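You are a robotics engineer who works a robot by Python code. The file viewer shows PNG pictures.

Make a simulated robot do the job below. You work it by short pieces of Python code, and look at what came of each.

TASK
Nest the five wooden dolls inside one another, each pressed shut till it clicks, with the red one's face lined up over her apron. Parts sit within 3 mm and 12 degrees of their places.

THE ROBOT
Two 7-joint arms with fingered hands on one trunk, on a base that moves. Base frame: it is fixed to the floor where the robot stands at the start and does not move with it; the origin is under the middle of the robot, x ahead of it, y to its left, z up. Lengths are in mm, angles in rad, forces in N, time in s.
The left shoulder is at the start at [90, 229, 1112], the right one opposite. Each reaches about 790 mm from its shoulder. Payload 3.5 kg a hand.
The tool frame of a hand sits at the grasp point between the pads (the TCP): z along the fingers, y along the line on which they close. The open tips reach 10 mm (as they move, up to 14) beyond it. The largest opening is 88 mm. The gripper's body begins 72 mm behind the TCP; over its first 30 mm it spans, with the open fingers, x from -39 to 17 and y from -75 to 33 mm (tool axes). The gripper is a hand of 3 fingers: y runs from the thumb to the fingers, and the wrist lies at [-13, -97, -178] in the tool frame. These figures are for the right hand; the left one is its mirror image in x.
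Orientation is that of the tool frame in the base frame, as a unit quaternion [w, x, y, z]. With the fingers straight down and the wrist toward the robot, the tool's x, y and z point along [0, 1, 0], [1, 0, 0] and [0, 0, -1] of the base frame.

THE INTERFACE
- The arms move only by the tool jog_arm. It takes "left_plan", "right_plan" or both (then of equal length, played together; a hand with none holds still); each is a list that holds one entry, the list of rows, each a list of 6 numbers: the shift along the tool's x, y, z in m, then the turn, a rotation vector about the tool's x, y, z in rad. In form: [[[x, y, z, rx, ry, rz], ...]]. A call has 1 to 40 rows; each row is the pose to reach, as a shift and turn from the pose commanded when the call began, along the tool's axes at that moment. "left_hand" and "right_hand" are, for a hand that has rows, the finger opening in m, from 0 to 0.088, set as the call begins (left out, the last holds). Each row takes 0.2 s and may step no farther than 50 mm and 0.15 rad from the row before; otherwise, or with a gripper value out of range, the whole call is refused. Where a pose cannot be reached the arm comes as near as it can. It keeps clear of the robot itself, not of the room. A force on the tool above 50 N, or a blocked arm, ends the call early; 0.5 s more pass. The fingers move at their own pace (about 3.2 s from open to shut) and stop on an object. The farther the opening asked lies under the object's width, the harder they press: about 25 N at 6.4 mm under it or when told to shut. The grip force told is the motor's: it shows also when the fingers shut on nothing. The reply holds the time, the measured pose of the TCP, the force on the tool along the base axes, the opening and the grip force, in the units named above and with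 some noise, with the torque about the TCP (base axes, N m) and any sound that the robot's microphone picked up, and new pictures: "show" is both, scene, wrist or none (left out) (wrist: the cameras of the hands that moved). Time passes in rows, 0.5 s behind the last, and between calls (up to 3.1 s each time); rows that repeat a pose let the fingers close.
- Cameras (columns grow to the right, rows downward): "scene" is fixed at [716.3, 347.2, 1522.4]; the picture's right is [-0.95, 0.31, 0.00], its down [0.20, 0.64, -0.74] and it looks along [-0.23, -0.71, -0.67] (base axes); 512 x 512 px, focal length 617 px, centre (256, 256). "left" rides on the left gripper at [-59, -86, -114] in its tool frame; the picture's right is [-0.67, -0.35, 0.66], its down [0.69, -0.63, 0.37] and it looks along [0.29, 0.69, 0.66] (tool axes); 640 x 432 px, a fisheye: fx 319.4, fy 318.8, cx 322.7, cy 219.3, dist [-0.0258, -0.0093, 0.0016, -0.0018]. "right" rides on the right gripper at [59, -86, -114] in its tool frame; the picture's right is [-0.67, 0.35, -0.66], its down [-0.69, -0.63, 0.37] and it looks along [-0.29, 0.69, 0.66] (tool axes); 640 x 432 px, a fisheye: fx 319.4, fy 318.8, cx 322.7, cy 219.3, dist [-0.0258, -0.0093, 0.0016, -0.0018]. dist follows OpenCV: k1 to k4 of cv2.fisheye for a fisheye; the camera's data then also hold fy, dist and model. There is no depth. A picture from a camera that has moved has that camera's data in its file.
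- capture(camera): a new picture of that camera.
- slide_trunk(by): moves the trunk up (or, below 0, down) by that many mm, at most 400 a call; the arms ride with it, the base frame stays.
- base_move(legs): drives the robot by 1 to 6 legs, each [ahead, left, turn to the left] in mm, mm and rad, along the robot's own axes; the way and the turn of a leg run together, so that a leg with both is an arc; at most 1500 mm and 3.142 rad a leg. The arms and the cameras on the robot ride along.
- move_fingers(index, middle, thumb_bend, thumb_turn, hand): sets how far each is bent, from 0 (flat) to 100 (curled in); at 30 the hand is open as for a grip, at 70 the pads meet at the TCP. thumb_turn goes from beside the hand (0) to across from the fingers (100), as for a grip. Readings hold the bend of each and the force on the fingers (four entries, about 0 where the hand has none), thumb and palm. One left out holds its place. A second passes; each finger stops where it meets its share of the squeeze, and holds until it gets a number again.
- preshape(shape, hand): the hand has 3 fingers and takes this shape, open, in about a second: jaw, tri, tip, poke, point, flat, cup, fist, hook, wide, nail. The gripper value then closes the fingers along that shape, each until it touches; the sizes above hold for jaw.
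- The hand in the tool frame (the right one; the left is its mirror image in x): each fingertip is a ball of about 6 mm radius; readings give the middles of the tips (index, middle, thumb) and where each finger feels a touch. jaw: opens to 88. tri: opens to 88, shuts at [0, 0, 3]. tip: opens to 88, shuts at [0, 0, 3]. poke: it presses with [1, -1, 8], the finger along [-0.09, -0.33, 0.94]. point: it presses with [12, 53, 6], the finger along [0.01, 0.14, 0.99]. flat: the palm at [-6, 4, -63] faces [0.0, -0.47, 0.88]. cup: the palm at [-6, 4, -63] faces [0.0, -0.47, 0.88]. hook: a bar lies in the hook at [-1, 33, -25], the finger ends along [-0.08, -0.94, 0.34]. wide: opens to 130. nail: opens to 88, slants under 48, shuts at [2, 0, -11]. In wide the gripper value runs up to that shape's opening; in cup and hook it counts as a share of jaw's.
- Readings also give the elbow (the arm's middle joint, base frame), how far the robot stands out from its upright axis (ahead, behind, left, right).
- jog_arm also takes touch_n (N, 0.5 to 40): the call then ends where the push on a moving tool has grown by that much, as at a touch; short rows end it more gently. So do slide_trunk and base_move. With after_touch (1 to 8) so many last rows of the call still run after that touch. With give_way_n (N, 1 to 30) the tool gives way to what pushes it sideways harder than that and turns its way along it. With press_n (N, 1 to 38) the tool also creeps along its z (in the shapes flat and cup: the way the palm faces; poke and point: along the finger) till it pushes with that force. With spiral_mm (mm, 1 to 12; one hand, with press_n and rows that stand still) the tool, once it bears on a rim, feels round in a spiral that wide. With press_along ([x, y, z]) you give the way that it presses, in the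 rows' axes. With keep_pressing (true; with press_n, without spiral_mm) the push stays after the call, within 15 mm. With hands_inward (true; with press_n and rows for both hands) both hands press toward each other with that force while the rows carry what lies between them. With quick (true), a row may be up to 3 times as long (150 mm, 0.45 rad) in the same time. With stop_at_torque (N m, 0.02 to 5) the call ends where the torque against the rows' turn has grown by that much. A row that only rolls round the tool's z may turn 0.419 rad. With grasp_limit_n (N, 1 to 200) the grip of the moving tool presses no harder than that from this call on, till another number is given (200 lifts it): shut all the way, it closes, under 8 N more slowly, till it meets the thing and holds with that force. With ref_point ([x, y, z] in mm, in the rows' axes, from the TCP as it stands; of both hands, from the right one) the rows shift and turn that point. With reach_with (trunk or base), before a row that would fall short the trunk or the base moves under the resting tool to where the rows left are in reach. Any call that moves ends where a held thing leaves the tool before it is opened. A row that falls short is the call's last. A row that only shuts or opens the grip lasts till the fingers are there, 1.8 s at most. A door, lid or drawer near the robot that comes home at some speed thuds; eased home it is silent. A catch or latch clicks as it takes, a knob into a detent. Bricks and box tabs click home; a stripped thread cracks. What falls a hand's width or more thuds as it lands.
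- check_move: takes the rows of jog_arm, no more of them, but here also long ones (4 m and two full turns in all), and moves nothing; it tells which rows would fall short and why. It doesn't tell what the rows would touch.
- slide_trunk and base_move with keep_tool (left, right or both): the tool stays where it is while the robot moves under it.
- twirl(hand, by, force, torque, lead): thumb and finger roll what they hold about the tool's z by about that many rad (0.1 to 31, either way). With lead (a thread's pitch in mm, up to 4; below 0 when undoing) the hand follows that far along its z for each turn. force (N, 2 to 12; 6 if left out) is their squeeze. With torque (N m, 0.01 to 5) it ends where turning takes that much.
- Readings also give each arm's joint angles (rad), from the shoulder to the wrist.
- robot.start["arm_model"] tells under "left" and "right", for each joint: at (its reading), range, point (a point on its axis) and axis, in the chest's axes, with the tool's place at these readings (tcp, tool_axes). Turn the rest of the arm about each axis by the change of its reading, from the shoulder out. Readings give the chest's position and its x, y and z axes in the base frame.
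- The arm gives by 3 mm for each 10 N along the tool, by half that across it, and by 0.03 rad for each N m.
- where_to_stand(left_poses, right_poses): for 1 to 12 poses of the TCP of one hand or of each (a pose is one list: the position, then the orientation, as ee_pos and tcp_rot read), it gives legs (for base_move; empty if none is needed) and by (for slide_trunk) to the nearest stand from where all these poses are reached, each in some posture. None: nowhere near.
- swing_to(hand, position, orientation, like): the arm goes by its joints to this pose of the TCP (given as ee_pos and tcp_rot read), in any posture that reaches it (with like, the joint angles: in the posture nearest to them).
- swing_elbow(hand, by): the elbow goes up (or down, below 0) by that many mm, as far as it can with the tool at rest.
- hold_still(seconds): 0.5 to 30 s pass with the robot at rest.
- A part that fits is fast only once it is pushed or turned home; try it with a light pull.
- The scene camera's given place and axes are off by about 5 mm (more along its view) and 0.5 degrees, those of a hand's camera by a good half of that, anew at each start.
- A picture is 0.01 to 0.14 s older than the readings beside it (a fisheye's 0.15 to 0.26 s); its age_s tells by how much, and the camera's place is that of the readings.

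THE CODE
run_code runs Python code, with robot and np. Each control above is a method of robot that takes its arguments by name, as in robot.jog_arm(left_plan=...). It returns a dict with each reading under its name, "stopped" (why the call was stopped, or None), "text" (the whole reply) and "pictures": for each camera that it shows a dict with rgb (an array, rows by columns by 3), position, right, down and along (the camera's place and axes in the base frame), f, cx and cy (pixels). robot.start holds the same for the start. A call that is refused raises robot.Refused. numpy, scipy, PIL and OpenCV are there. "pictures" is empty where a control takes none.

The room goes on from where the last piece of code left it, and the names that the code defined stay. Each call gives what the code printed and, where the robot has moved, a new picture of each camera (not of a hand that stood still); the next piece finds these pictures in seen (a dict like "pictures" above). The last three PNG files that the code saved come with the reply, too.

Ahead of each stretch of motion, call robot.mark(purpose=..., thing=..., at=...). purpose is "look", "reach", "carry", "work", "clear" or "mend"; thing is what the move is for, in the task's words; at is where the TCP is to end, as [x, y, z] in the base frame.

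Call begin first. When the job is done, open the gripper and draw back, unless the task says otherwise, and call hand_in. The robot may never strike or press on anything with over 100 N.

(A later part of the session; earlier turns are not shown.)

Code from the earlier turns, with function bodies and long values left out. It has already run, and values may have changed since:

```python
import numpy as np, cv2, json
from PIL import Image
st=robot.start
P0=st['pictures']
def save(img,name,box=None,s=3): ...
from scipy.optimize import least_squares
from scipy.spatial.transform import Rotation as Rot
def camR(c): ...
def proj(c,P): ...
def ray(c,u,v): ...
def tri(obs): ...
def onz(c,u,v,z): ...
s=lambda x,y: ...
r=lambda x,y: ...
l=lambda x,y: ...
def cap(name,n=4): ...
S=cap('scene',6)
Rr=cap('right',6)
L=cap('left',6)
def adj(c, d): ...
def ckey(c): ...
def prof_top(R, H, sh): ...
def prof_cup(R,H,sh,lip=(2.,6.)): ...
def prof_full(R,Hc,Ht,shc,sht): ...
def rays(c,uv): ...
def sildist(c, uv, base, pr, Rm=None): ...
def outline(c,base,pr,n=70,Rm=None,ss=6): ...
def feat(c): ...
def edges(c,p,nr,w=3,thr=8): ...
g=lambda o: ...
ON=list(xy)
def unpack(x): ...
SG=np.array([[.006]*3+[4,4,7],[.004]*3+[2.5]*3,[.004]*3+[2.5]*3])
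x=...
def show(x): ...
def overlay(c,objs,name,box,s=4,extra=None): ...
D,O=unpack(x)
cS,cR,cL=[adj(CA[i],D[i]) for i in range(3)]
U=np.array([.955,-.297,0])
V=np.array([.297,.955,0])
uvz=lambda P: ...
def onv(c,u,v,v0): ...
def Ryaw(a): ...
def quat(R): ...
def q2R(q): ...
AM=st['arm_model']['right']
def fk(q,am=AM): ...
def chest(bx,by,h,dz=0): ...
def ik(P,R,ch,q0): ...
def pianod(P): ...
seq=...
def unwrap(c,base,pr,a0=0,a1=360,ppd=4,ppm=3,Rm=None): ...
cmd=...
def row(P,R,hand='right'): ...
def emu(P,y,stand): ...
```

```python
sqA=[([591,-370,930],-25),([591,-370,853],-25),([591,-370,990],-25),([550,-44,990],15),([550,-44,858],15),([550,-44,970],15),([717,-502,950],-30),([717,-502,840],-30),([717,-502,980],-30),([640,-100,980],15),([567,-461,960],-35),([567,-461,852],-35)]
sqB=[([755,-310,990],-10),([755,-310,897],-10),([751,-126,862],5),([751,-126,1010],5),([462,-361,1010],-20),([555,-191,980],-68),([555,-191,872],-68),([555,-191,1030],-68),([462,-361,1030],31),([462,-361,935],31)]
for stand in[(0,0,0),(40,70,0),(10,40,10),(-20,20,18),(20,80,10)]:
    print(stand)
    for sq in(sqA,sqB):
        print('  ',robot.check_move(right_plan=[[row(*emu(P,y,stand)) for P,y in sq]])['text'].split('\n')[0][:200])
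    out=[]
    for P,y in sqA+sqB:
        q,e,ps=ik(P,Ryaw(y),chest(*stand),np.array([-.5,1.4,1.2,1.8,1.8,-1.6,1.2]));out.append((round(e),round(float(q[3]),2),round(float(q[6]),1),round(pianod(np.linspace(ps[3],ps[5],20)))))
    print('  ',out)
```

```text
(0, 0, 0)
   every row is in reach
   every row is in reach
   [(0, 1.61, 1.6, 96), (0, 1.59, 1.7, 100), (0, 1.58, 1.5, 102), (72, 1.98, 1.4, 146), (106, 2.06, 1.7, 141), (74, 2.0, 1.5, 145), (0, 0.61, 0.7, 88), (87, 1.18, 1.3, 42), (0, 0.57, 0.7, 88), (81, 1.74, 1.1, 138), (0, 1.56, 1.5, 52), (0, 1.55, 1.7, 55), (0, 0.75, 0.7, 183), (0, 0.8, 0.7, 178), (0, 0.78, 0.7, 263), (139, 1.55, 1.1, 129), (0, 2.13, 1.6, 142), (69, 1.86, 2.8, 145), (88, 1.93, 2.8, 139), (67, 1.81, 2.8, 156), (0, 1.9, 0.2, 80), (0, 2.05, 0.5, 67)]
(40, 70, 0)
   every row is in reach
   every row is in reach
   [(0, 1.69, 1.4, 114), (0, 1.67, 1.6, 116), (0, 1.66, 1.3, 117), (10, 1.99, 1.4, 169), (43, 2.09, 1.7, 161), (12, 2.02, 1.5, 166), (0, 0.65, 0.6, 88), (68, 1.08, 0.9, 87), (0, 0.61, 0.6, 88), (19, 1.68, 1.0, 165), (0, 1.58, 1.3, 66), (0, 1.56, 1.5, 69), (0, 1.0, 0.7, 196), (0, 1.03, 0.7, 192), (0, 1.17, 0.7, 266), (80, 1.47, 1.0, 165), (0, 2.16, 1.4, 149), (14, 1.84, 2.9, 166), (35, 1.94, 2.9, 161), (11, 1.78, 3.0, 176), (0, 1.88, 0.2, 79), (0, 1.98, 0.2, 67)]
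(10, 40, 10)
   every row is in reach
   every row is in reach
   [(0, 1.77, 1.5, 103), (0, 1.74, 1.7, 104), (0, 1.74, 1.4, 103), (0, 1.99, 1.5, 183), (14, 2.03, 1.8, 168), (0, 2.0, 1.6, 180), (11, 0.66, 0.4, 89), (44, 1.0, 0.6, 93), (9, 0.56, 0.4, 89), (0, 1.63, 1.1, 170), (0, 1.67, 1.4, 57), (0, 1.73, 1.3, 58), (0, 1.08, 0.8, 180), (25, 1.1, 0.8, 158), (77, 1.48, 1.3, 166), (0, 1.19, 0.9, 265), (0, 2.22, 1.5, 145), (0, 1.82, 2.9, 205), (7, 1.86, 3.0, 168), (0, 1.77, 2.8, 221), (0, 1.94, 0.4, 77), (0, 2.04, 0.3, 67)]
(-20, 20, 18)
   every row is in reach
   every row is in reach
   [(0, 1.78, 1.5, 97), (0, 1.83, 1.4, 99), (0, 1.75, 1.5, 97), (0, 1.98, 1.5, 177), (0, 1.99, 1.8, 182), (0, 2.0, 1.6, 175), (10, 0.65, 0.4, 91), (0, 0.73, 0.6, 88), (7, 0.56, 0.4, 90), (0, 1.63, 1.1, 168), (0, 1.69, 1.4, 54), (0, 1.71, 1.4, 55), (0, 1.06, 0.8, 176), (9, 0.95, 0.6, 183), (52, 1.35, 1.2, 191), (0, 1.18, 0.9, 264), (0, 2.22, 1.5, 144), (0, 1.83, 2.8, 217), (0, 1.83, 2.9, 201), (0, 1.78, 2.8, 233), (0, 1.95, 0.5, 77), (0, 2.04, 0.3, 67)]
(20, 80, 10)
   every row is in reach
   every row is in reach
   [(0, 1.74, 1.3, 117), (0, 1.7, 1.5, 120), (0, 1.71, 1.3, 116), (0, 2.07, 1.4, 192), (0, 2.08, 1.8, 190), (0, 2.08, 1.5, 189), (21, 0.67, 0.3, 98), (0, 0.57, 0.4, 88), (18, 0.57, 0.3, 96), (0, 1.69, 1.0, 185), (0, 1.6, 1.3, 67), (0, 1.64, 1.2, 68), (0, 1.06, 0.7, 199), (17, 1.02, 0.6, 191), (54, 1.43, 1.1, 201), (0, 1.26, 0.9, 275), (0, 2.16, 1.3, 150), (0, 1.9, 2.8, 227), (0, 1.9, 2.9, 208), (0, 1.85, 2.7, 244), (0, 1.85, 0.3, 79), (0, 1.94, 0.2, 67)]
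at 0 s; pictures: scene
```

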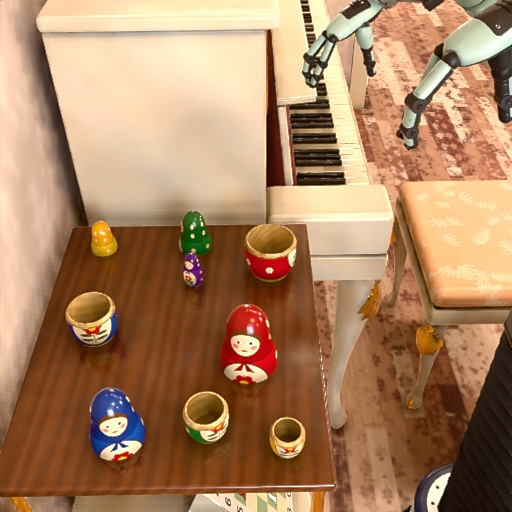

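```python
def rep(r_):
    global last
    last=r_
    R=q2R(r_['right_tcp_rot'])
    print('t',r_['time'],'stop',r_['stopped'],'pos',r_['right_ee_pos'],'yaw %.1f'%np.degrees(np.arctan2(R[1,1],R[0,1])),'z',R[:,2].round(3),'F',r_['right_wrist_force'],'M',r_['right_moment'],'open',r_['right_opening'],'grip',r_['right_gripper_force'])
    print('   tips',r_['right_fingertips'],'ff',r_['right_finger forces'],'q',r_['right_joint angles'],'elbow',r_['right_elbow'],'piano',round(pianod(np.linspace(r_['right_elbow'],np.array(r_['right_ee_pos'])+R@[-13,-97,-178],20))))
    for k,v in r_.items():
        if k not in st: print('   ',k,':',v)
robot.mark(purpose='reach',thing='smallest (purple) doll',at=[433,-305,1080])
r_=robot.base_move(legs=[[33,77,0.21]]);rep(r_);print(r_['text'])
```

```text
t 1.8 stop None pos [433.4, -304.5, 1079.6] yaw 12.0 z [-0.     0.003 -1.   ] F [0.1, -0.3, 0.4] M [-0.03, -0.03, -0.01] open 88.0 grip 0.0
   tips [[4.8, 49.0, 2.2], [-9.3, 50.0, 2.6], [1.0, -50.1, 0.9]] ff [0.0, 0.0, 0.0, 0.1, 0.0, 0.0] q [-0.805, 1.381, 1.602, 2.147, 2.316, -1.759, 0.843] elbow [117.5, -439.2, 1111.3] piano 179
time: 1.8
left_ee_pos: [429.3, 104.3, 1232.7]
left_tcp_rot: [-0.001, 0.629, 0.777, 0.0]
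left_wrist_force: [0.6, 0.0, -0.4]
left_moment: [0.0, 0.01, -0.02]
left_opening: 87.8
left_gripper_force: 0.0
left_shape: jaw
left_bend: [30.0, 30.0, 30.0, 97.0]
left_finger forces: [0.0, 0.1, 0.1, 0.1, 0.0, 0.0]
left_fingertips: [[-4.7, 49.6, 1.8], [9.1, 49.7, 2.9], [-0.2, -49.8, 1.0]]
left_joint angles: [2.754, 0.693, -1.497, 1.555, 2.536, -1.922, 2.059]
left_elbow: [227.4, 363.6, 1363.3]
right_ee_pos: [433.4, -304.5, 1079.6]
right_tcp_rot: [-0.001, 0.629, 0.777, 0.001]
right_wrist_force: [0.1, -0.3, 0.4]
right_moment: [-0.03, -0.03, -0.01]
right_opening: 88.0
right_gripper_force: 0.0
right_shape: jaw
right_bend: [30.0, 30.0, 30.0, 97.0]
right_finger forces: [0.0, 0.0, 0.0, 0.1, 0.0, 0.0]
right_fingertips: [[4.8, 49.0, 2.2], [-9.3, 50.0, 2.6], [1.0, -50.1, 0.9]]
right_joint angles: [-0.805, 1.381, 1.602, 2.147, 2.316, -1.759, 0.843]
right_elbow: [117.5, -439.2, 1111.3]
trunk travel left (down, up): [-166.0, 288.0]
robot x, y, heading: [25.5, 80.4, 0.209]
stands out: [464.0, 247.0, 299.0, 597.0]
chest position: [62.8, 86.3, 1084.4]
chest axes: [[0.9545, 0.2022, -0.2193], [-0.2069, 0.9784, 0.0015], [0.2149, 0.044, 0.9757]]
at 2 s; pictures: scene, right, left
```

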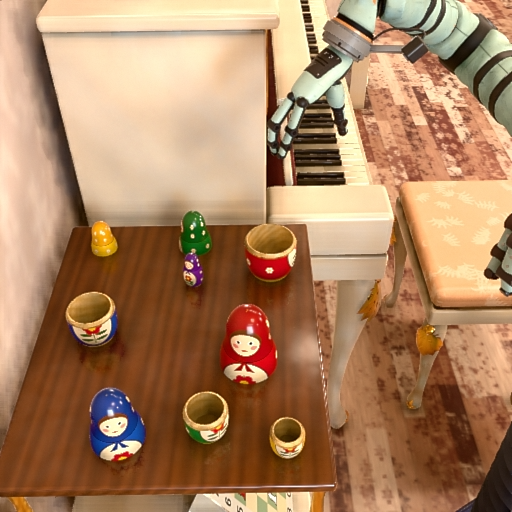

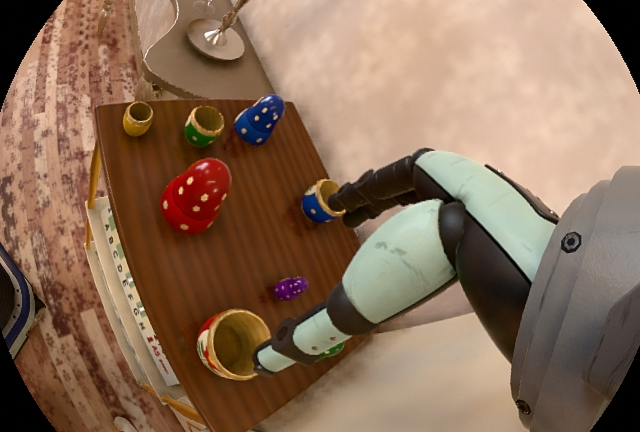

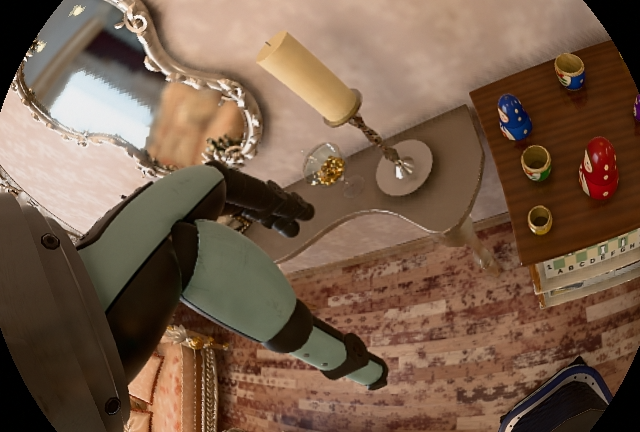

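```python
from scipy.spatial.transform import Slerp
S1,R1,L1=cap('scene',3),cap('right',3),cap('left',3);rd1=last
cmd['right']=[np.array(last['right_ee_pos'],float),q2R(last['right_tcp_rot'])]
def path(wps,speed=220,wspeed=.55,blend=35,minrows=2):
    # wps: list of (P,R); corners rounded, eased speed
    Ps=[cmd['right'][0]]+[np.array(w[0],float) for w in wps];Rs=[cmd['right'][1]]+[w[1] if np.ndim(w[1]) else Ryaw(w[1]) for w in wps]
    seg=[max(np.linalg.norm(Ps[i+1]-Ps[i]),Rot.from_matrix(Rs[i].T@Rs[i+1]).magnitude()/wspeed*speed,1e-3) for i in range(len(wps))]
    sk=np.r_[0,np.cumsum(seg)];Ps=np.array(Ps);sl=Slerp(sk,Rot.from_matrix(Rs))
    lin=lambda s_:np.array([np.interp(s_,sk,Ps[:,k]) for k in range(3)])
    def at(s_):
        for i in range(1,len(sk)-1):
            b=min(blend,seg[i-1]/2,seg[i]/2)
            if abs(s_-sk[i])<b:
                t=(s_-sk[i]+b)/(2*b);return (1-t)**2*lin(sk[i]-b)+2*t*(1-t)*Ps[i]+t*t*lin(sk[i]+b)
        return lin(s_)
    n=max(minrows,int(np.ceil(sk[-1]/(speed*.2)+1.6)))
    w=np.minimum(1,np.minimum(np.arange(n)+1,n-np.arange(n))*.4);ss=np.minimum(np.cumsum(w)/w.sum()*sk[-1],sk[-1])
    return [(at(s_),sl(s_).as_matrix()) for s_ in ss]
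def run(ps,check=True,**kw):
    rows=[row(P,R) for P,R in ps]
    if check:
        t=robot.check_move(right_plan=[rows])['text'].split('\n')[0]
        if 'every row' not in t: print('NOT RUN',t);return None
    r_=robot.jog_arm(right_plan=[rows],**kw)
    if r_['stopped'] or 'press_n' in kw or 'give_way_n' in kw: cmd['right']=[np.array(r_['right_ee_pos'],float),ps[-1][1]]
    else: cmd['right']=[ps[-1][0].copy(),ps[-1][1].copy()]
    rep(r_);return r_
def go(wps,speed=220,wspeed=.6,blend=35,minrows=2,**kw): return run(path(wps,speed,wspeed,blend,minrows),**kw)
robot.mark(purpose='reach',thing='smallest (purple) doll',at=[591,-370,853])
r_=go([([580,-366,975],-17),([591,-370,915],-20)],right_hand=0.046)
```

```text
t 4.6 stop None pos [589.6, -370.6, 914.9] yaw -20.0 z [-0.005 -0.003 -1.   ] F [-0.5, -0.2, -0.2] M [0.04, -0.01, 0.01] open 45.6 grip 0.0
   tips [[4.7, 28.8, 4.6], [-9.4, 28.8, 3.5], [0.1, -30.6, 2.0]] ff [0.0, 0.0, 0.1, 0.1, 0.1, 0.0] q [-0.85, 1.789, 0.867, 1.789, 1.529, -1.047, 1.243] elbow [219.1, -424.8, 1158.3] piano 109
    right joints allow a turn about the tool's z of : [1.92, -1.047]
at 5 s; pictures: scene, right
```

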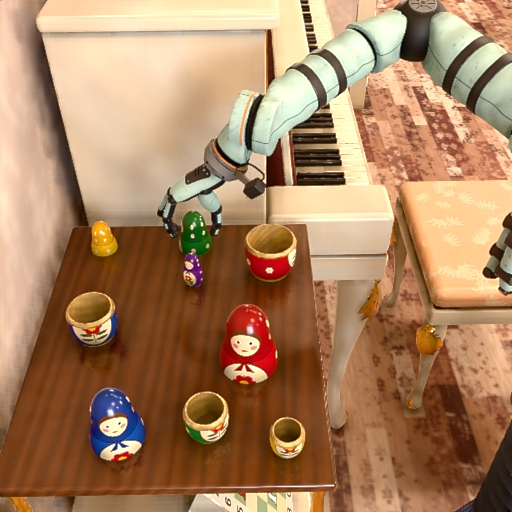

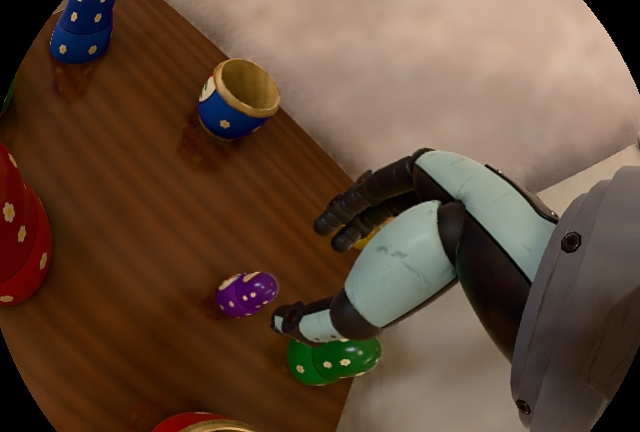

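```python
S2,R2=cap('scene',3),cap('right',3);rd2=last
print(R2['position'],seen['right']['position'],R2['age_s'])
# views: (picture, camera index, objects, sigma of its own pose error)
VW=[(S,0,ON,0),(Rr,1,ON,1),(L,2,ON,1),(R1,1,['yc','gc','bt','rt','p','rc'],1),(L1,2,['yc','gc','bt','rt','bc'],1),(R2,1,['bt','bc','p','gt','rt'],1)]
SV=np.array([.001]*3+[.4]*3)
def bundle(x,VW,ws=(5,3,2),Z=None,extra=None):
    nv=len(VW);z=np.r_[x,np.zeros(6*nv)]
    for w in ws:
        D,O=unpack(z);Zv=z[64:].reshape(nv,6);E=[]
        for vi,(c0,ci,ks,_) in enumerate(VW):
            feat(c0);c=adj(c0,D[ci]+Zv[vi]);H,W=c0['rgb'].shape[:2]
            for k in ks:
                p,nr=outline(c,*O[k],n=50);ok=(p[:,0]>5)&(p[:,1]>5)&(p[:,0]<W-5)&(p[:,1]<H-5)
                e=edges(c,p[ok],nr[ok],w if vi>2 else 2)
                if len(e):E.append((vi,k,e))
        def res(z):
            D,O=unpack(z);Zv=z[64:].reshape(nv,6);Cs=[adj(v[0],D[v[1]]+Zv[i]) for i,v in enumerate(VW)]
            e=np.concatenate([sildist(Cs[vi],e,*O[k]) for vi,k,e in E])/.5
            e=np.sign(e)*np.sqrt(np.log1p(e*e))*.45
            return np.r_[e,(D/SG).ravel(),(Zv/SV).ravel(),(z[46]/z[51]-z[42]/z[47])*50,extra(z,D) if extra else []]
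        f=least_squares(res,z,x_scale='jac',max_nfev=7);z=f.x;print(round(f.cost,1),end=' ')
    return z[:64],z[64:].reshape(nv,6)
import time;t0=time.time()
x1,Zv=bundle(x,VW,(7,4,2));show(x1);print(Zv.round(4),time.time()-t0)
D,O=unpack(x1)
def tipsW(rd): return np.array(rd['right_ee_pos'])+np.array(rd['right_fingertips'])@q2R(rd['right_tcp_rot']).T
a_=np.linspace(0.02,np.pi-.02,20);ball=(6*np.sin(a_),-6*np.cos(a_))
overlay(adj(R2,D[1]+Zv[5]),[O[k] for k in['bt','bc','p','gt','rt']]+[(t,ball) for t in tipsW(rd2)],'a.png',(160,40,420,400),4)
overlay(adj(S2,D[0]+Zv[0]),[O[k] for k in['p','gt','rc']]+[(t,ball) for t in tipsW(rd2)],'b.png',(140,170,310,300),7)
```

```text
[ 530.3 -285.7 1028.8] [ 530.3 -285.7 1028.8] 0.176
176.6 142.4 108.3 [[-0.0038 -0.0001  0.0098 -8.2797  1.1857  5.3736]
 [ 0.0008 -0.0012  0.0058  1.9349  0.8814 -0.9401]
 [-0.0005 -0.0006 -0.0075  1.8615 -4.5569  1.7838]]
zt 803.7209399600783
{'rc': [469.4, -368.9], 'bc': [765.7, -318.4], 'gc': [649.1, -105.5], 'yc': [559.0, -49.1], 'rt': [563.3, -198.0], 'bt': [762.1, -132.9], 'gt': [574.9, -469.1], 'yt': [726.9, -512.2], 'p': [599.5, -378.5]}
R [41.4 35.2 28.7 22.5 15.6] Hc [59.4 49.4 39.7 27.9 23.2] Ht [99.6 88.4 70.2 53.1 39.1] [0.607 0.934 0.986 0.965 0.882 0.757 0.719 0.671 0.612 0.456 0.928 5.68 ]
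[[-0.0001 -0.      0.0003 -0.0831  0.0114  0.0175]
 [-0.001   0.0006  0.0003  0.2572  0.3452  0.0788]
 [ 0.001   0.0006 -0.0008  0.1562 -0.3578 -0.0959]
 [ 0.0012 -0.0006  0.0003 -0.2402 -0.4934  0.2185]
 [-0.001  -0.0007  0.0003 -0.109   0.2411  0.1409]
 [-0.0001 -0.0001 -0.0002  0.0328  0.1709 -0.3218]] 32.66504621505737
at 5 s; pictures: a.png, b.png
```

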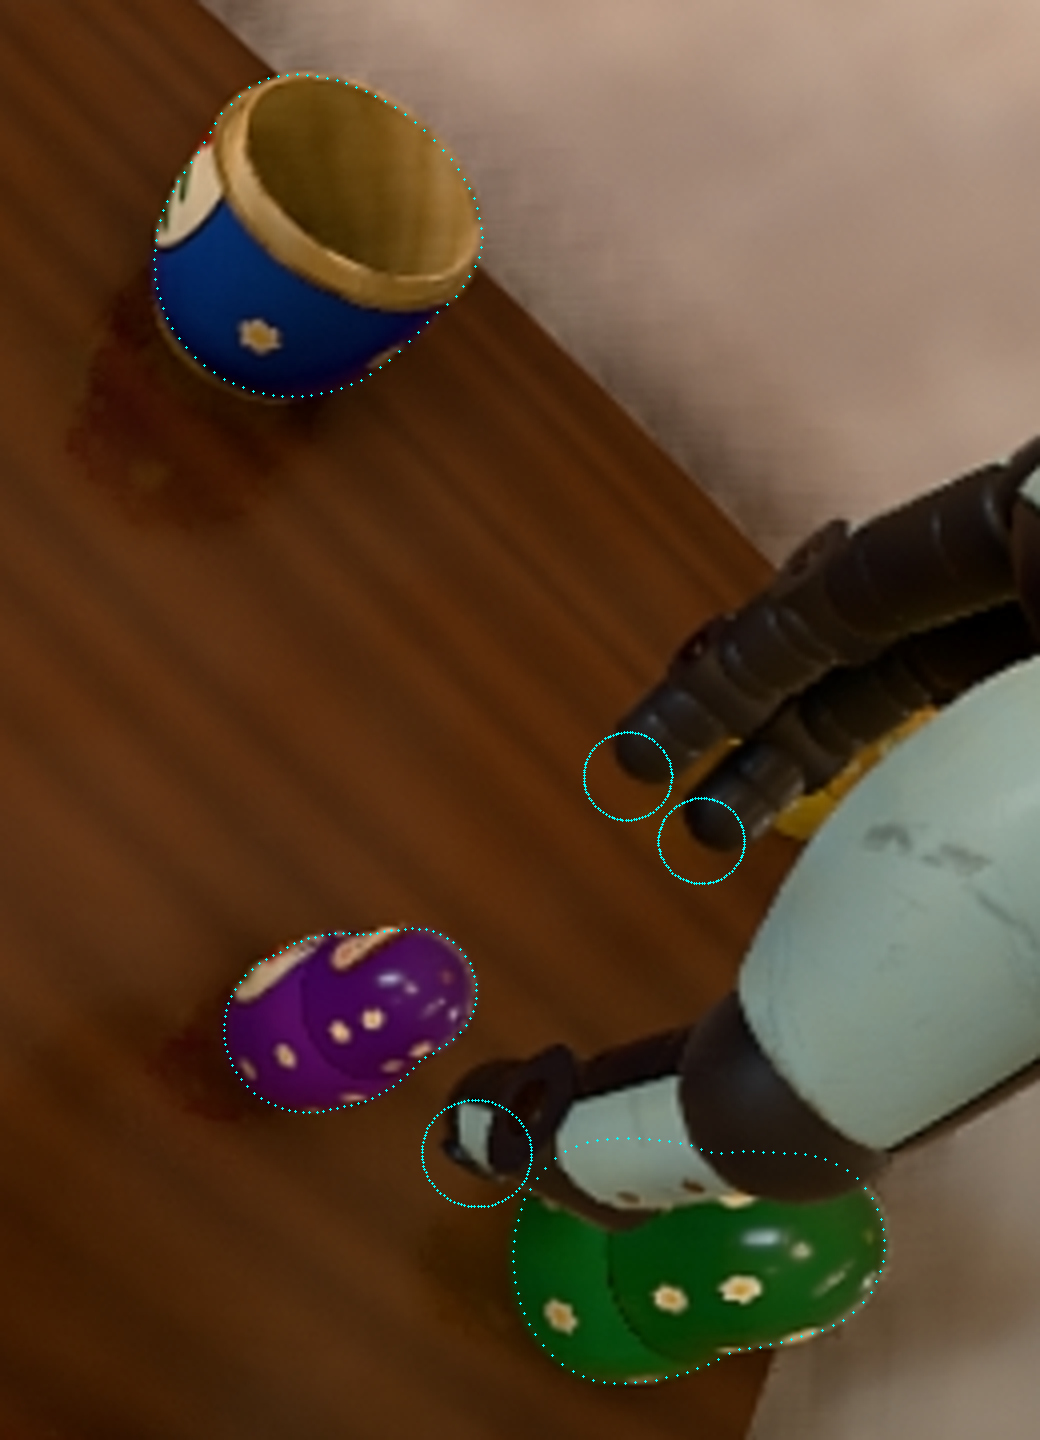

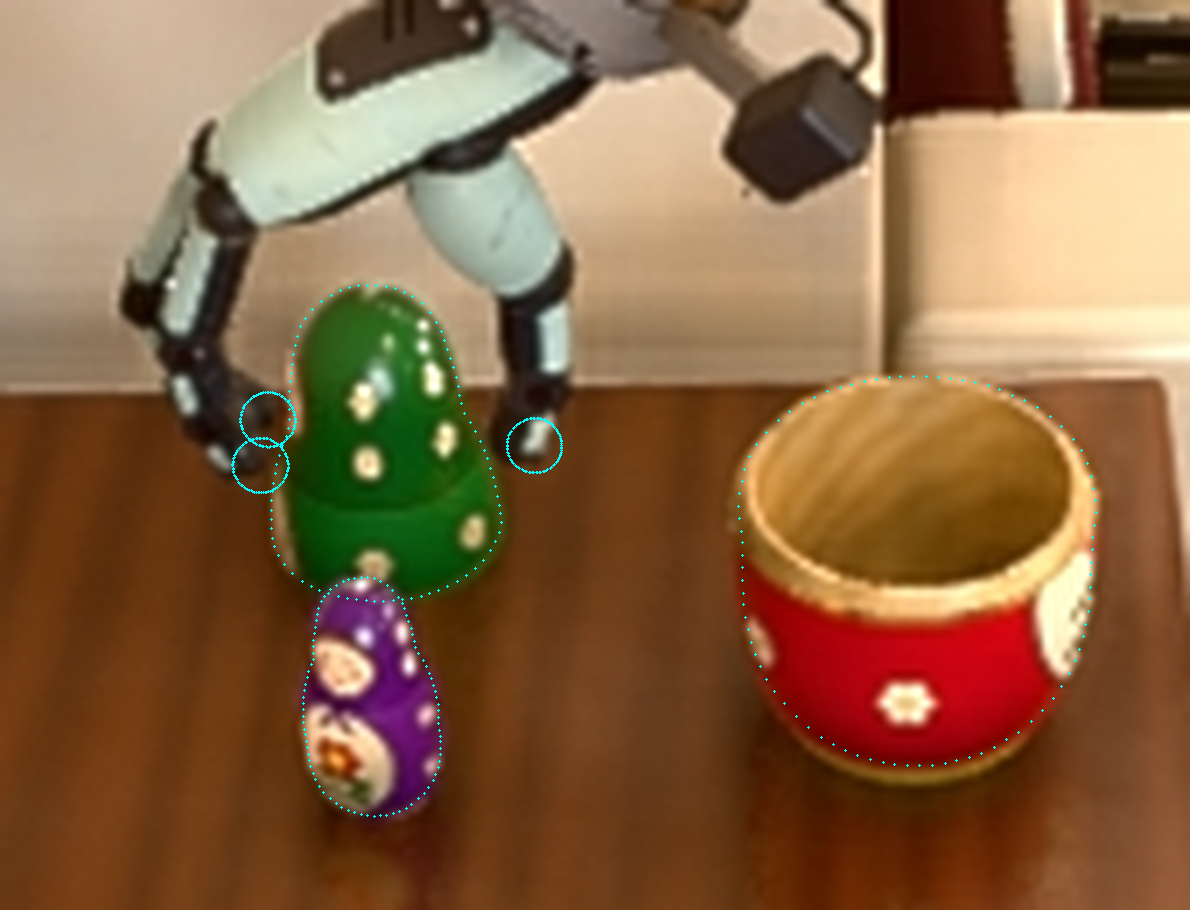

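```python
def tile(c,P,half=24,s=10,mark=True):
    uv=proj(c,P);ctr=np.round(uv.mean(0)).astype(int);box=(ctr[0]-half,ctr[1]-half,ctr[0]+half,ctr[1]+half)
    I=(255*(np.asarray(c['rgb'])/255.)**.6).astype(np.uint8)
    im=np.array(Image.fromarray(I).crop(box).resize((2*half*s,2*half*s),Image.BICUBIC))
    for q,p in zip((uv-box[:2])*s,np.atleast_2d(P)):
        cv2.circle(im,tuple(int(v) for v in q),int(6*c['f']/np.linalg.norm(p-c['position'])*s),(0,255,255),1);cv2.circle(im,tuple(int(v) for v in q),2,(0,255,255),-1)
    return im
def tipfig(D):
    r1=[tile(adj(c,D[1]),tipsW(rd)[:2],25,8) for c,rd in((R1,rd1),(R2,rd2))]+[tile(adj(c,D[1]),tipsW(rd)[2:],25,8) for c,rd in((R1,rd1),(R2,rd2))]
    r2=[tile(adj(c,D[0]),tipsW(rd)[:2],20,10) for c,rd in((S,st),(S1,rd1))]+[tile(adj(c,D[0]),tipsW(rd)[2:],20,10) for c,rd in((S,st),(S1,rd1))]
    Image.fromarray(np.vstack([np.hstack(r1),np.hstack(r2)])).save('a.png')
tipfig(D)
```

```text
at 5 s; pictures: a.png
```

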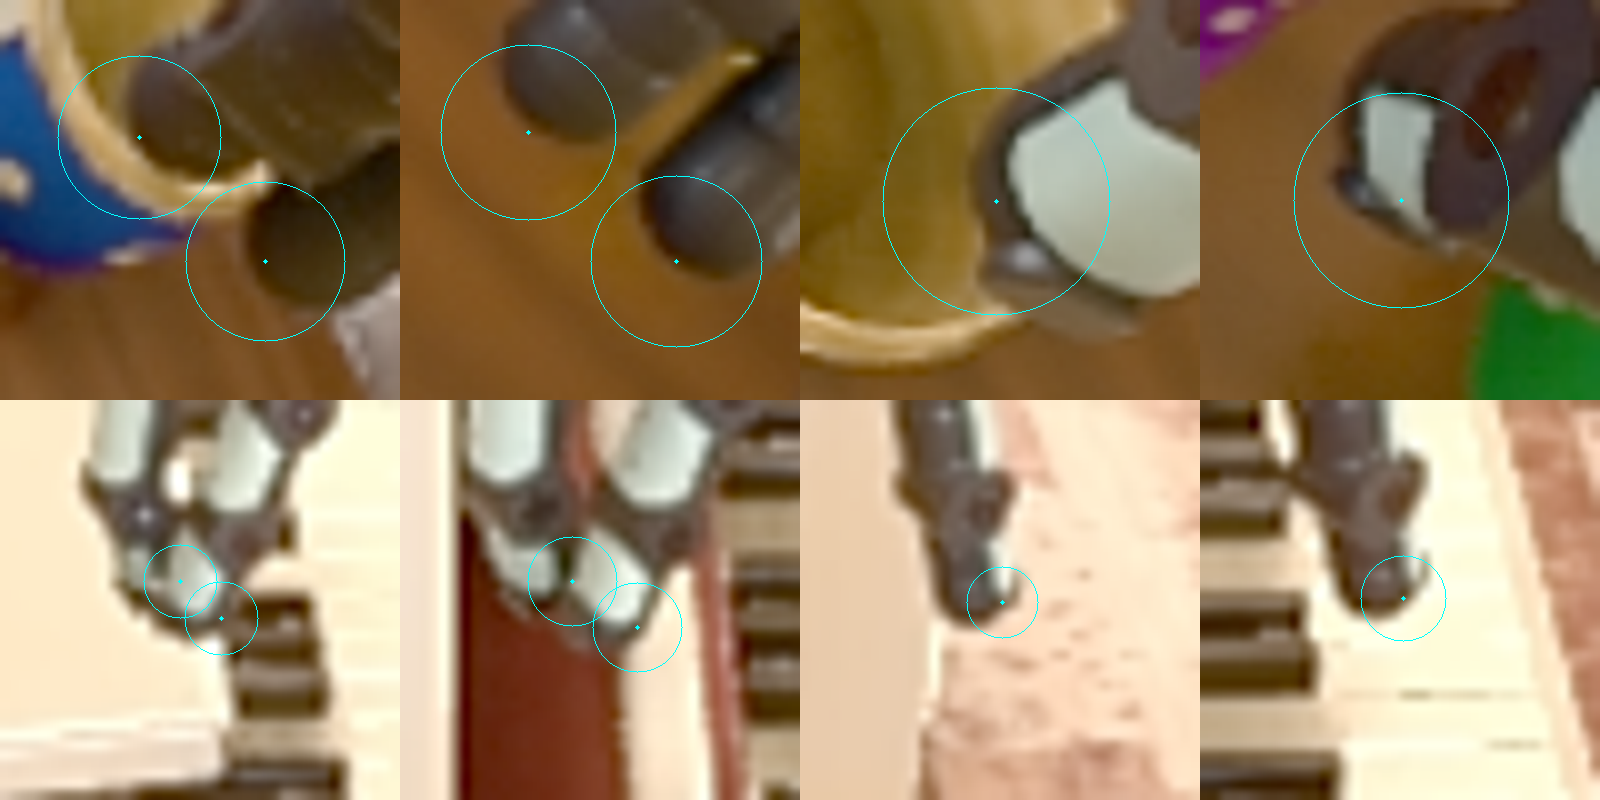

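```python
TO=[]
for c,ci,rd,i,o,sg in[(R1,1,rd1,0,(6.1,-3.1),2),(R1,1,rd1,1,(5.6,-2),2),(R2,1,rd2,0,(5,-6.7),2),(R2,1,rd2,1,(3.6,-6),2),(R1,1,rd1,2,(8,0),4),(R2,1,rd2,2,(2.4,-8),4),
  (S,0,st,0,(-2.8,-.8),.8),(S,0,st,2,(-2.7,-.5),.8),(S1,0,rd1,0,(-2.9,-.7),.8),(S1,0,rd1,2,(-2.6,-1.3),.8),(S2,0,rd2,0,(-2.4,-1.9),.8),(S2,0,rd2,2,(-2,-1.9),.8)]:
    P=tipsW(rd)[i];TO.append((c,ci,P,proj(adj(c,D[ci]),P)[0]+o,sg))
def mkextra(dz):
    return lambda z,D: np.concatenate([(proj(adj(c,D[ci]),P+[0,0,dz])[0]-uv)/sg for c,ci,P,uv,sg in TO])
for dz in(1,3):
    x2,Zv=bundle(x1,VW,(3,2),extra=mkextra(dz));show(x2);print(mkextra(dz)(x2,x2[:18].reshape(3,6)).round(1))
```

```text
129.5 115.2 [[-0.0043  0.0019  0.009  -6.6231  1.9514  3.7799]
 [ 0.0021 -0.0023  0.0064  0.0569  3.0113 -1.7153]
 [-0.0021 -0.0003 -0.0069  1.8462 -2.5531  1.1039]]
zt 801.903302062352
{'rc': [467.0, -368.3], 'bc': [764.1, -317.3], 'gc': [647.1, -104.2], 'yc': [556.8, -47.6], 'rt': [561.1, -197.0], 'bt': [760.4, -131.5], 'gt': [572.8, -468.4], 'yt': [725.0, -511.4], 'p': [597.4, -377.8]}
R [41.4 35.4 28.8 22.6 15.7] Hc [59.7 49.3 40.  28.2 23.2] Ht [98.9 87.8 69.8 52.8 38.6] [0.61  0.934 0.987 0.963 0.885 0.758 0.719 0.674 0.617 0.473 1.003 5.662]
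[-0.7 -0.4 -0.5 -0.9 -0.   1.3  0.6  1.  -0.5 -1.2  0.9  0.8  0.6 -0.3
  0.4 -0.5  0.5 -0.7  0.1  0.2  0.1  0.7 -0.4  0.8]
129.5 113.9 [[-0.0038  0.002   0.0091 -6.7112  0.84    2.9872]
 [ 0.0021 -0.0021  0.0062  1.2483  2.3673 -2.6324]
 [-0.0016 -0.0003 -0.0073  1.117  -3.0489  0.2612]]
zt 803.6768225096108
{'rc': [467.1, -368.4], 'bc': [764.2, -317.5], 'gc': [647.1, -104.4], 'yc': [556.9, -47.9], 'rt': [561.2, -197.2], 'bt': [760.4, -131.7], 'gt': [572.9, -468.5], 'yt': [725.1, -511.5], 'p': [597.5, -377.9]}
R [41.4 35.4 28.8 22.6 15.7] Hc [59.6 49.2 39.9 28.  23.2] Ht [99.  87.7 69.8 52.9 38.6] [0.611 0.934 0.985 0.962 0.884 0.756 0.719 0.674 0.616 0.47  1.01  5.717]
[-0.7 -0.5 -0.5 -1.   0.1  1.2  0.7  0.9 -0.5 -1.1  0.9  0.8  0.7 -0.3
  0.5 -0.6  0.5 -0.8  0.2  0.1  0.1  0.8 -0.4  0.8]
at 5 s; pictures: none, as the robot has not moved
```

```python
x=x2.copy();x[18]=803.3;D,O=unpack(x2)
def tcp_for(axis_xy,z,yaw,off=(-2,0)):
    R=Ryaw(yaw);return np.r_[axis_xy[:2],z]-R@np.r_[off[:2],0]
def err(): return np.array(last['right_ee_pos'])-cmd['right'][0]
T=tcp_for(O['p'][0],852.5,-20);e0=err();print(T,e0)
robot.mark(purpose='reach',thing='smallest (purple) doll',at=T.round(1).tolist())
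r_=go([(T-e0+[0,0,35],-20),(T-e0,-20)],speed=110,blend=15)
def locate(c,base,pr,ws=(6,3,2),free=(0,1),n=70,mask=None):
    # c: list of adjusted pictures
    base=np.array(base,float);free=list(free)
    for w in ws:
        E=[]
        for ci in c:
            H,W=ci['rgb'].shape[:2];p,nr=outline(ci,base,pr,n=n);ok=(p[:,0]>5)&(p[:,1]>5)&(p[:,0]<W-5)&(p[:,1]<H-5)
            if mask and ci.get('model'): ok&=mask(p)
            E.append(edges(ci,p[ok],nr[ok],w if ci.get('model') else min(w,3)))
        def rs(v):
            b=base.copy();b[free]=v;return np.concatenate([sildist(ci,e,b,pr) for ci,e in zip(c,E)])/.5
        f=least_squares(rs,base[free],loss='cauchy');base[free]=f.x
    return base
R3,S3=cap('right',2),cap('scene',2);rd3=last
c=adj(R3,D[1]);b=locate([c],*O['p']);print(b,q2R(last['right_tcp_rot']).T@(b-last['right_ee_pos']))
overlay(c,[(b,O['p'][1])]+[(t,ball) for t in tipsW(last)],'a.png',(210,180,400,350),5)
overlay(adj(S3,D[0]),[O['p']]+[(t,ball) for t in tipsW(last)],'b.png',(140,200,260,310),8)
```

```text
[ 598.20271843 -376.06779869  852.5       ] [-1.4 -0.6 -0.1]
t 6.0 stop None pos [597.6, -376.3, 854.0] yaw -20.0 z [-0.008 -0.003 -1.   ] F [0.0, 0.0, 0.2] M [0.02, -0.01, 0.0] open 45.7 grip 0.0
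   tips [[4.7, 28.8, 4.6], [-9.4, 28.8, 3.5], [0.1, -30.6, 2.0]] ff [0.0, 0.1, 0.0, 0.0, 0.0, 0.1] q [-0.923, 1.925, 0.675, 1.721, 1.363, -0.749, 1.332] elbow [250.3, -407.4, 1168.6] piano 109
    right joints allow a turn about the tool's z of : [1.745, -0.175]
[ 597.11457783 -377.53589567  803.67682251] [-1.05545931  0.27885789 50.32885365]
at 6 s; pictures: scene, right, a.png, b.png
```

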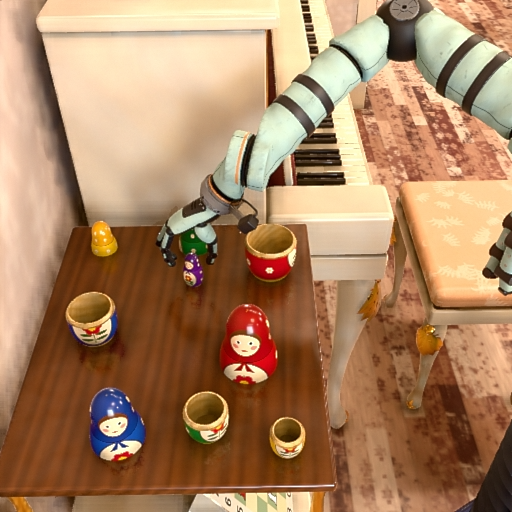

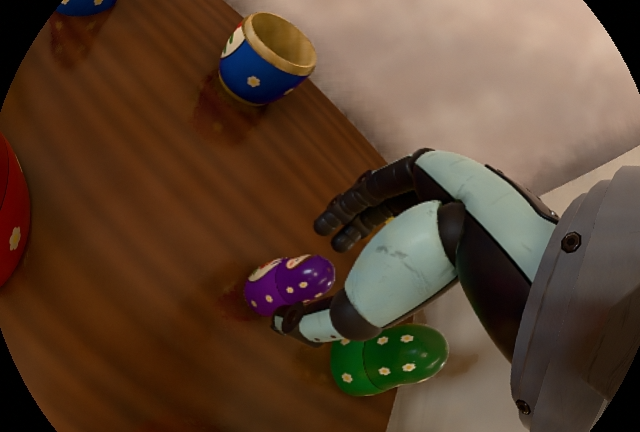

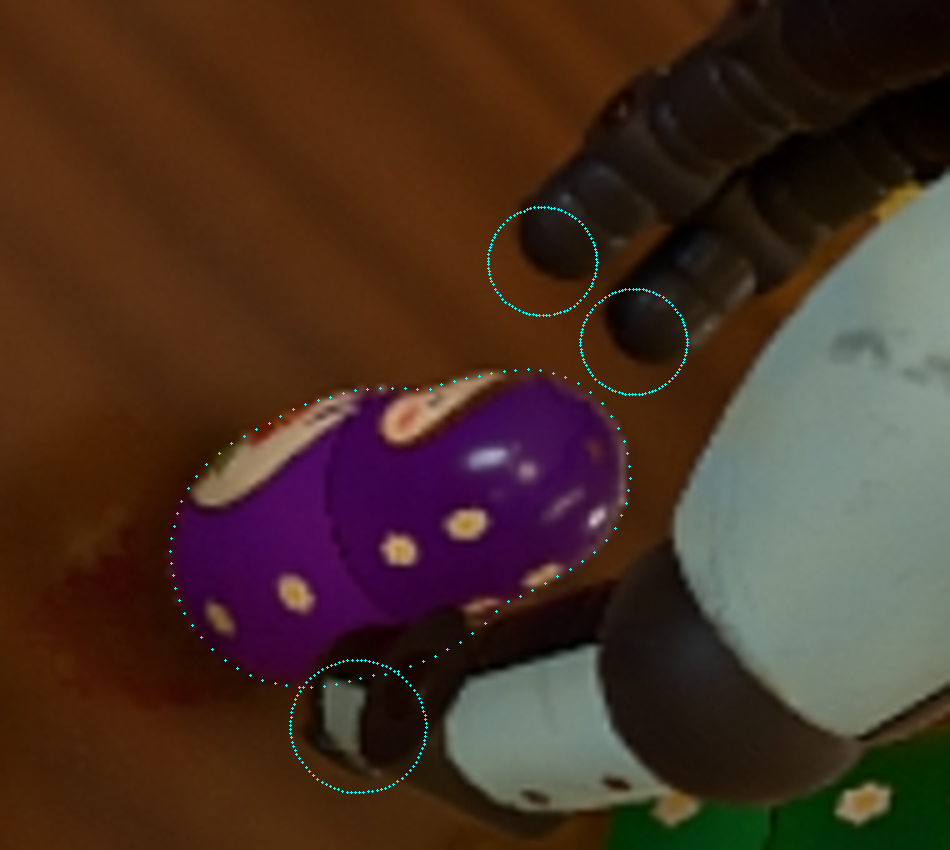

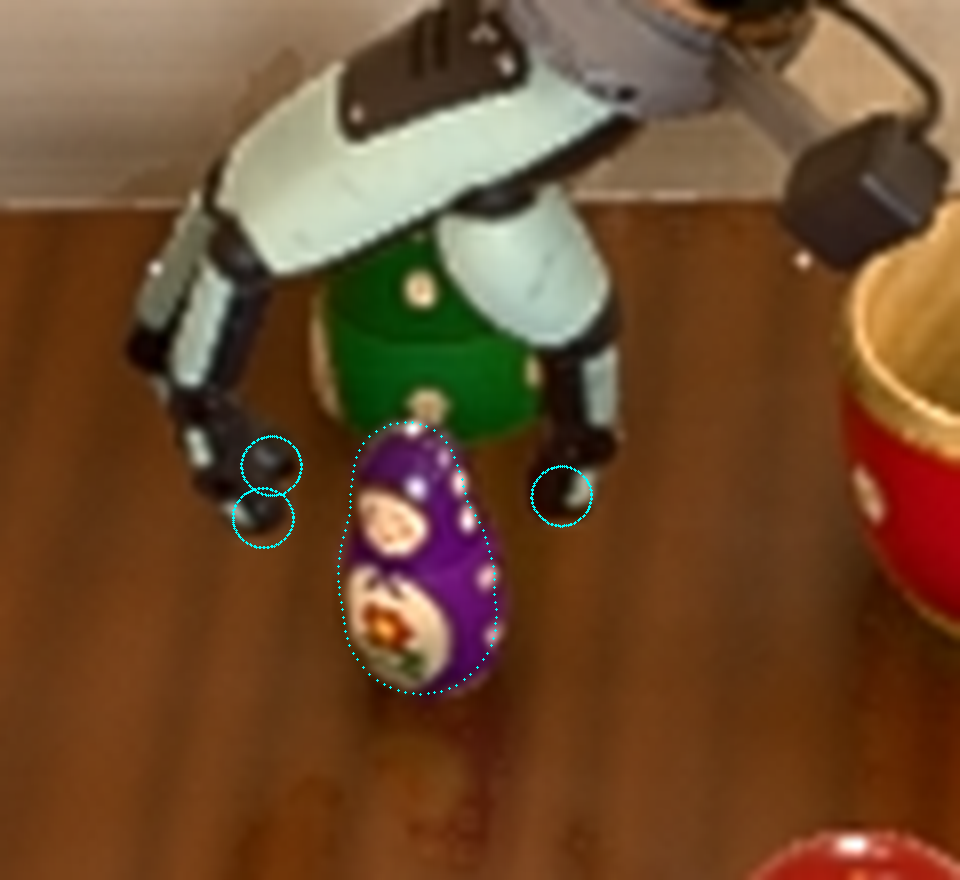

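```python
def gray(c,box): return np.asarray(c['rgb'],np.float32).mean(-1)[box[1]:box[3],box[0]:box[2]]
for c_ in(P0['scene'],S1,S2,S3): print(cv2.phaseCorrelate(gray(S,(60,290,320,480)),gray(c_,(60,290,320,480)))[0])
P,R=cmd['right'];P=P+R@[.6,0,2.5]
r_=run([(P,R)]*3,check=False,right_hand=0.0,grasp_limit_n=8)
print(r_['text'])
```

```text
(-0.00541200320614621, -0.0009765083668327179)
(-0.04473542530757868, -0.017324443974302994)
(-0.020315118565861212, -0.010635574347148236)
(-0.025091163281246054, -0.005163387066417613)
t 7.1 stop None pos [598.0, -374.9, 851.6] yaw -20.0 z [-0.005 -0.003 -1.   ] F [0.3, -0.1, -0.2] M [-0.01, 0.0, 0.01] open 22.7 grip 0.0
   tips [[4.8, 14.6, 3.7], [-9.6, 15.5, 3.0], [-0.2, -19.3, 3.1]] ff [0.0, 0.0, 0.0, 0.1, 0.0, 0.0] q [-0.927, 1.934, 0.668, 1.719, 1.354, -0.738, 1.34] elbow [251.6, -404.4, 1169.4] piano 111
    left_mean force : [-0.12, 0.0, -0.08]
    right_mean force : [0.28, 0.07, 0.3]
    right joints allow a turn about the tool's z of : [1.745, -0.175]
time: 7.1
left_ee_pos: [429.0, 104.0, 1233.2]
left_tcp_rot: [-0.001, 0.629, 0.777, 0.0]
left_wrist_force: [-0.5, -0.2, 0.3]
left_mean force: [-0.12, 0.0, -0.08]
left_moment: [0.0, -0.04, -0.02]
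left_opening: 87.8
left_gripper_force: 0.2
left_shape: jaw
left_bend: [30.0, 30.0, 30.0, 97.0]
left_finger forces: [0.1, 0.0, 0.1, 0.0, 0.1, 0.0]
left_fingertips: [[-4.7, 49.6, 1.8], [9.1, 49.7, 2.9], [-0.2, -49.8, 1.0]]
left_joint angles: [2.756, 0.695, -1.497, 1.559, 2.536, -1.922, 2.059]
left_elbow: [226.8, 361.7, 1362.3]
right_ee_pos: [598.0, -374.9, 851.6]
right_tcp_rot: [0.0, 0.819, 0.574, -0.003]
right_wrist_force: [0.3, -0.1, -0.2]
right_mean force: [0.28, 0.07, 0.3]
right_moment: [-0.01, 0.0, 0.01]
right_opening: 22.7
right_gripper_force: 0.0
right_shape: jaw
right_bend: [62.0, 61.0, 57.0, 100.0]
right_finger forces: [0.0, 0.0, 0.0, 0.1, 0.0, 0.0]
right_fingertips: [[4.8, 14.6, 3.7], [-9.6, 15.5, 3.0], [-0.2, -19.3, 3.1]]
right_joint angles: [-0.927, 1.934, 0.668, 1.719, 1.354, -0.738, 1.34]
right_elbow: [251.6, -404.4, 1169.4]
right joints allow a turn about the tool's z of: [1.745, -0.175]
trunk travel left (down, up): [-166.0, 288.0]
robot x, y, heading: [25.4, 80.1, 0.209]
stands out: [507.0, 247.0, 299.0, 604.0]
chest position: [64.1, 86.2, 1086.6]
chest axes: [[0.9542, 0.2021, -0.2203], [-0.2068, 0.9784, 0.0019], [0.216, 0.0437, 0.9754]]
at 7 s; pictures: scene, right
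```

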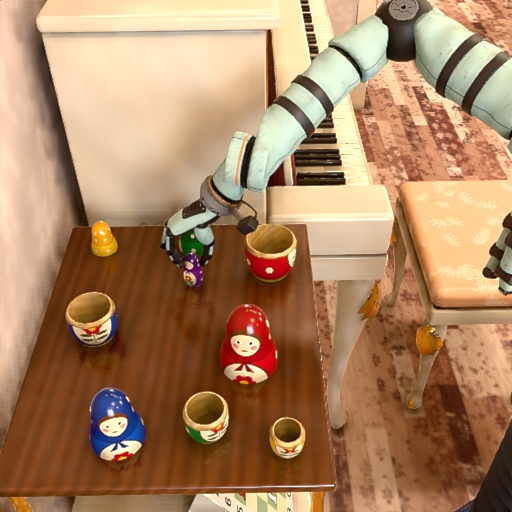

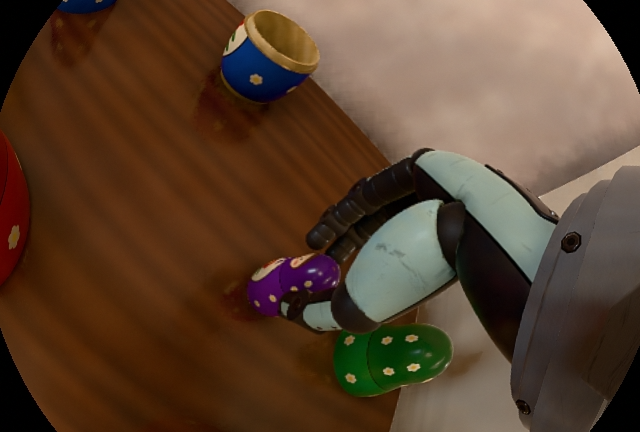

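```python
r_=robot.hold_still(seconds=0.5);rep(r_)
R4,S4=cap('right',2),cap('scene',2)
c=adj(R4,D[1])
overlay(c,[O['p']]+[(t,ball) for t in tipsW(last)],'a.png',(210,180,400,350),5)
overlay(adj(S4,D[0]),[O['p']]+[(t,ball) for t in tipsW(last)],'b.png',(140,200,260,310),8)
```

```text
t 7.8 stop None pos [598.0, -375.0, 851.5] yaw -20.0 z [-0.005 -0.003 -1.   ] F [-0.9, -0.4, -0.8] M [-0.03, -0.01, -0.02] open 15.3 grip 8.3
   tips [[4.7, 9.2, 3.0], [-9.0, 12.2, 3.6], [0.5, -16.0, 2.9]] ff [3.2, 2.4, 0.0, 0.1, 4.8, 0.0] q [-0.927, 1.934, 0.668, 1.717, 1.354, -0.738, 1.34] elbow [251.6, -404.4, 1169.4] piano 111
    left_mean force : [0.34, -0.2, 0.17]
    right_mean force : [0.11, -0.1, 0.38]
    right_touch : [[2.1, 5.6, 2.6], [-8.0, 9.4, 2.2], [-1.2, -12.5, 2.8]]
at 8 s; pictures: scene, right, a.png, b.png
```

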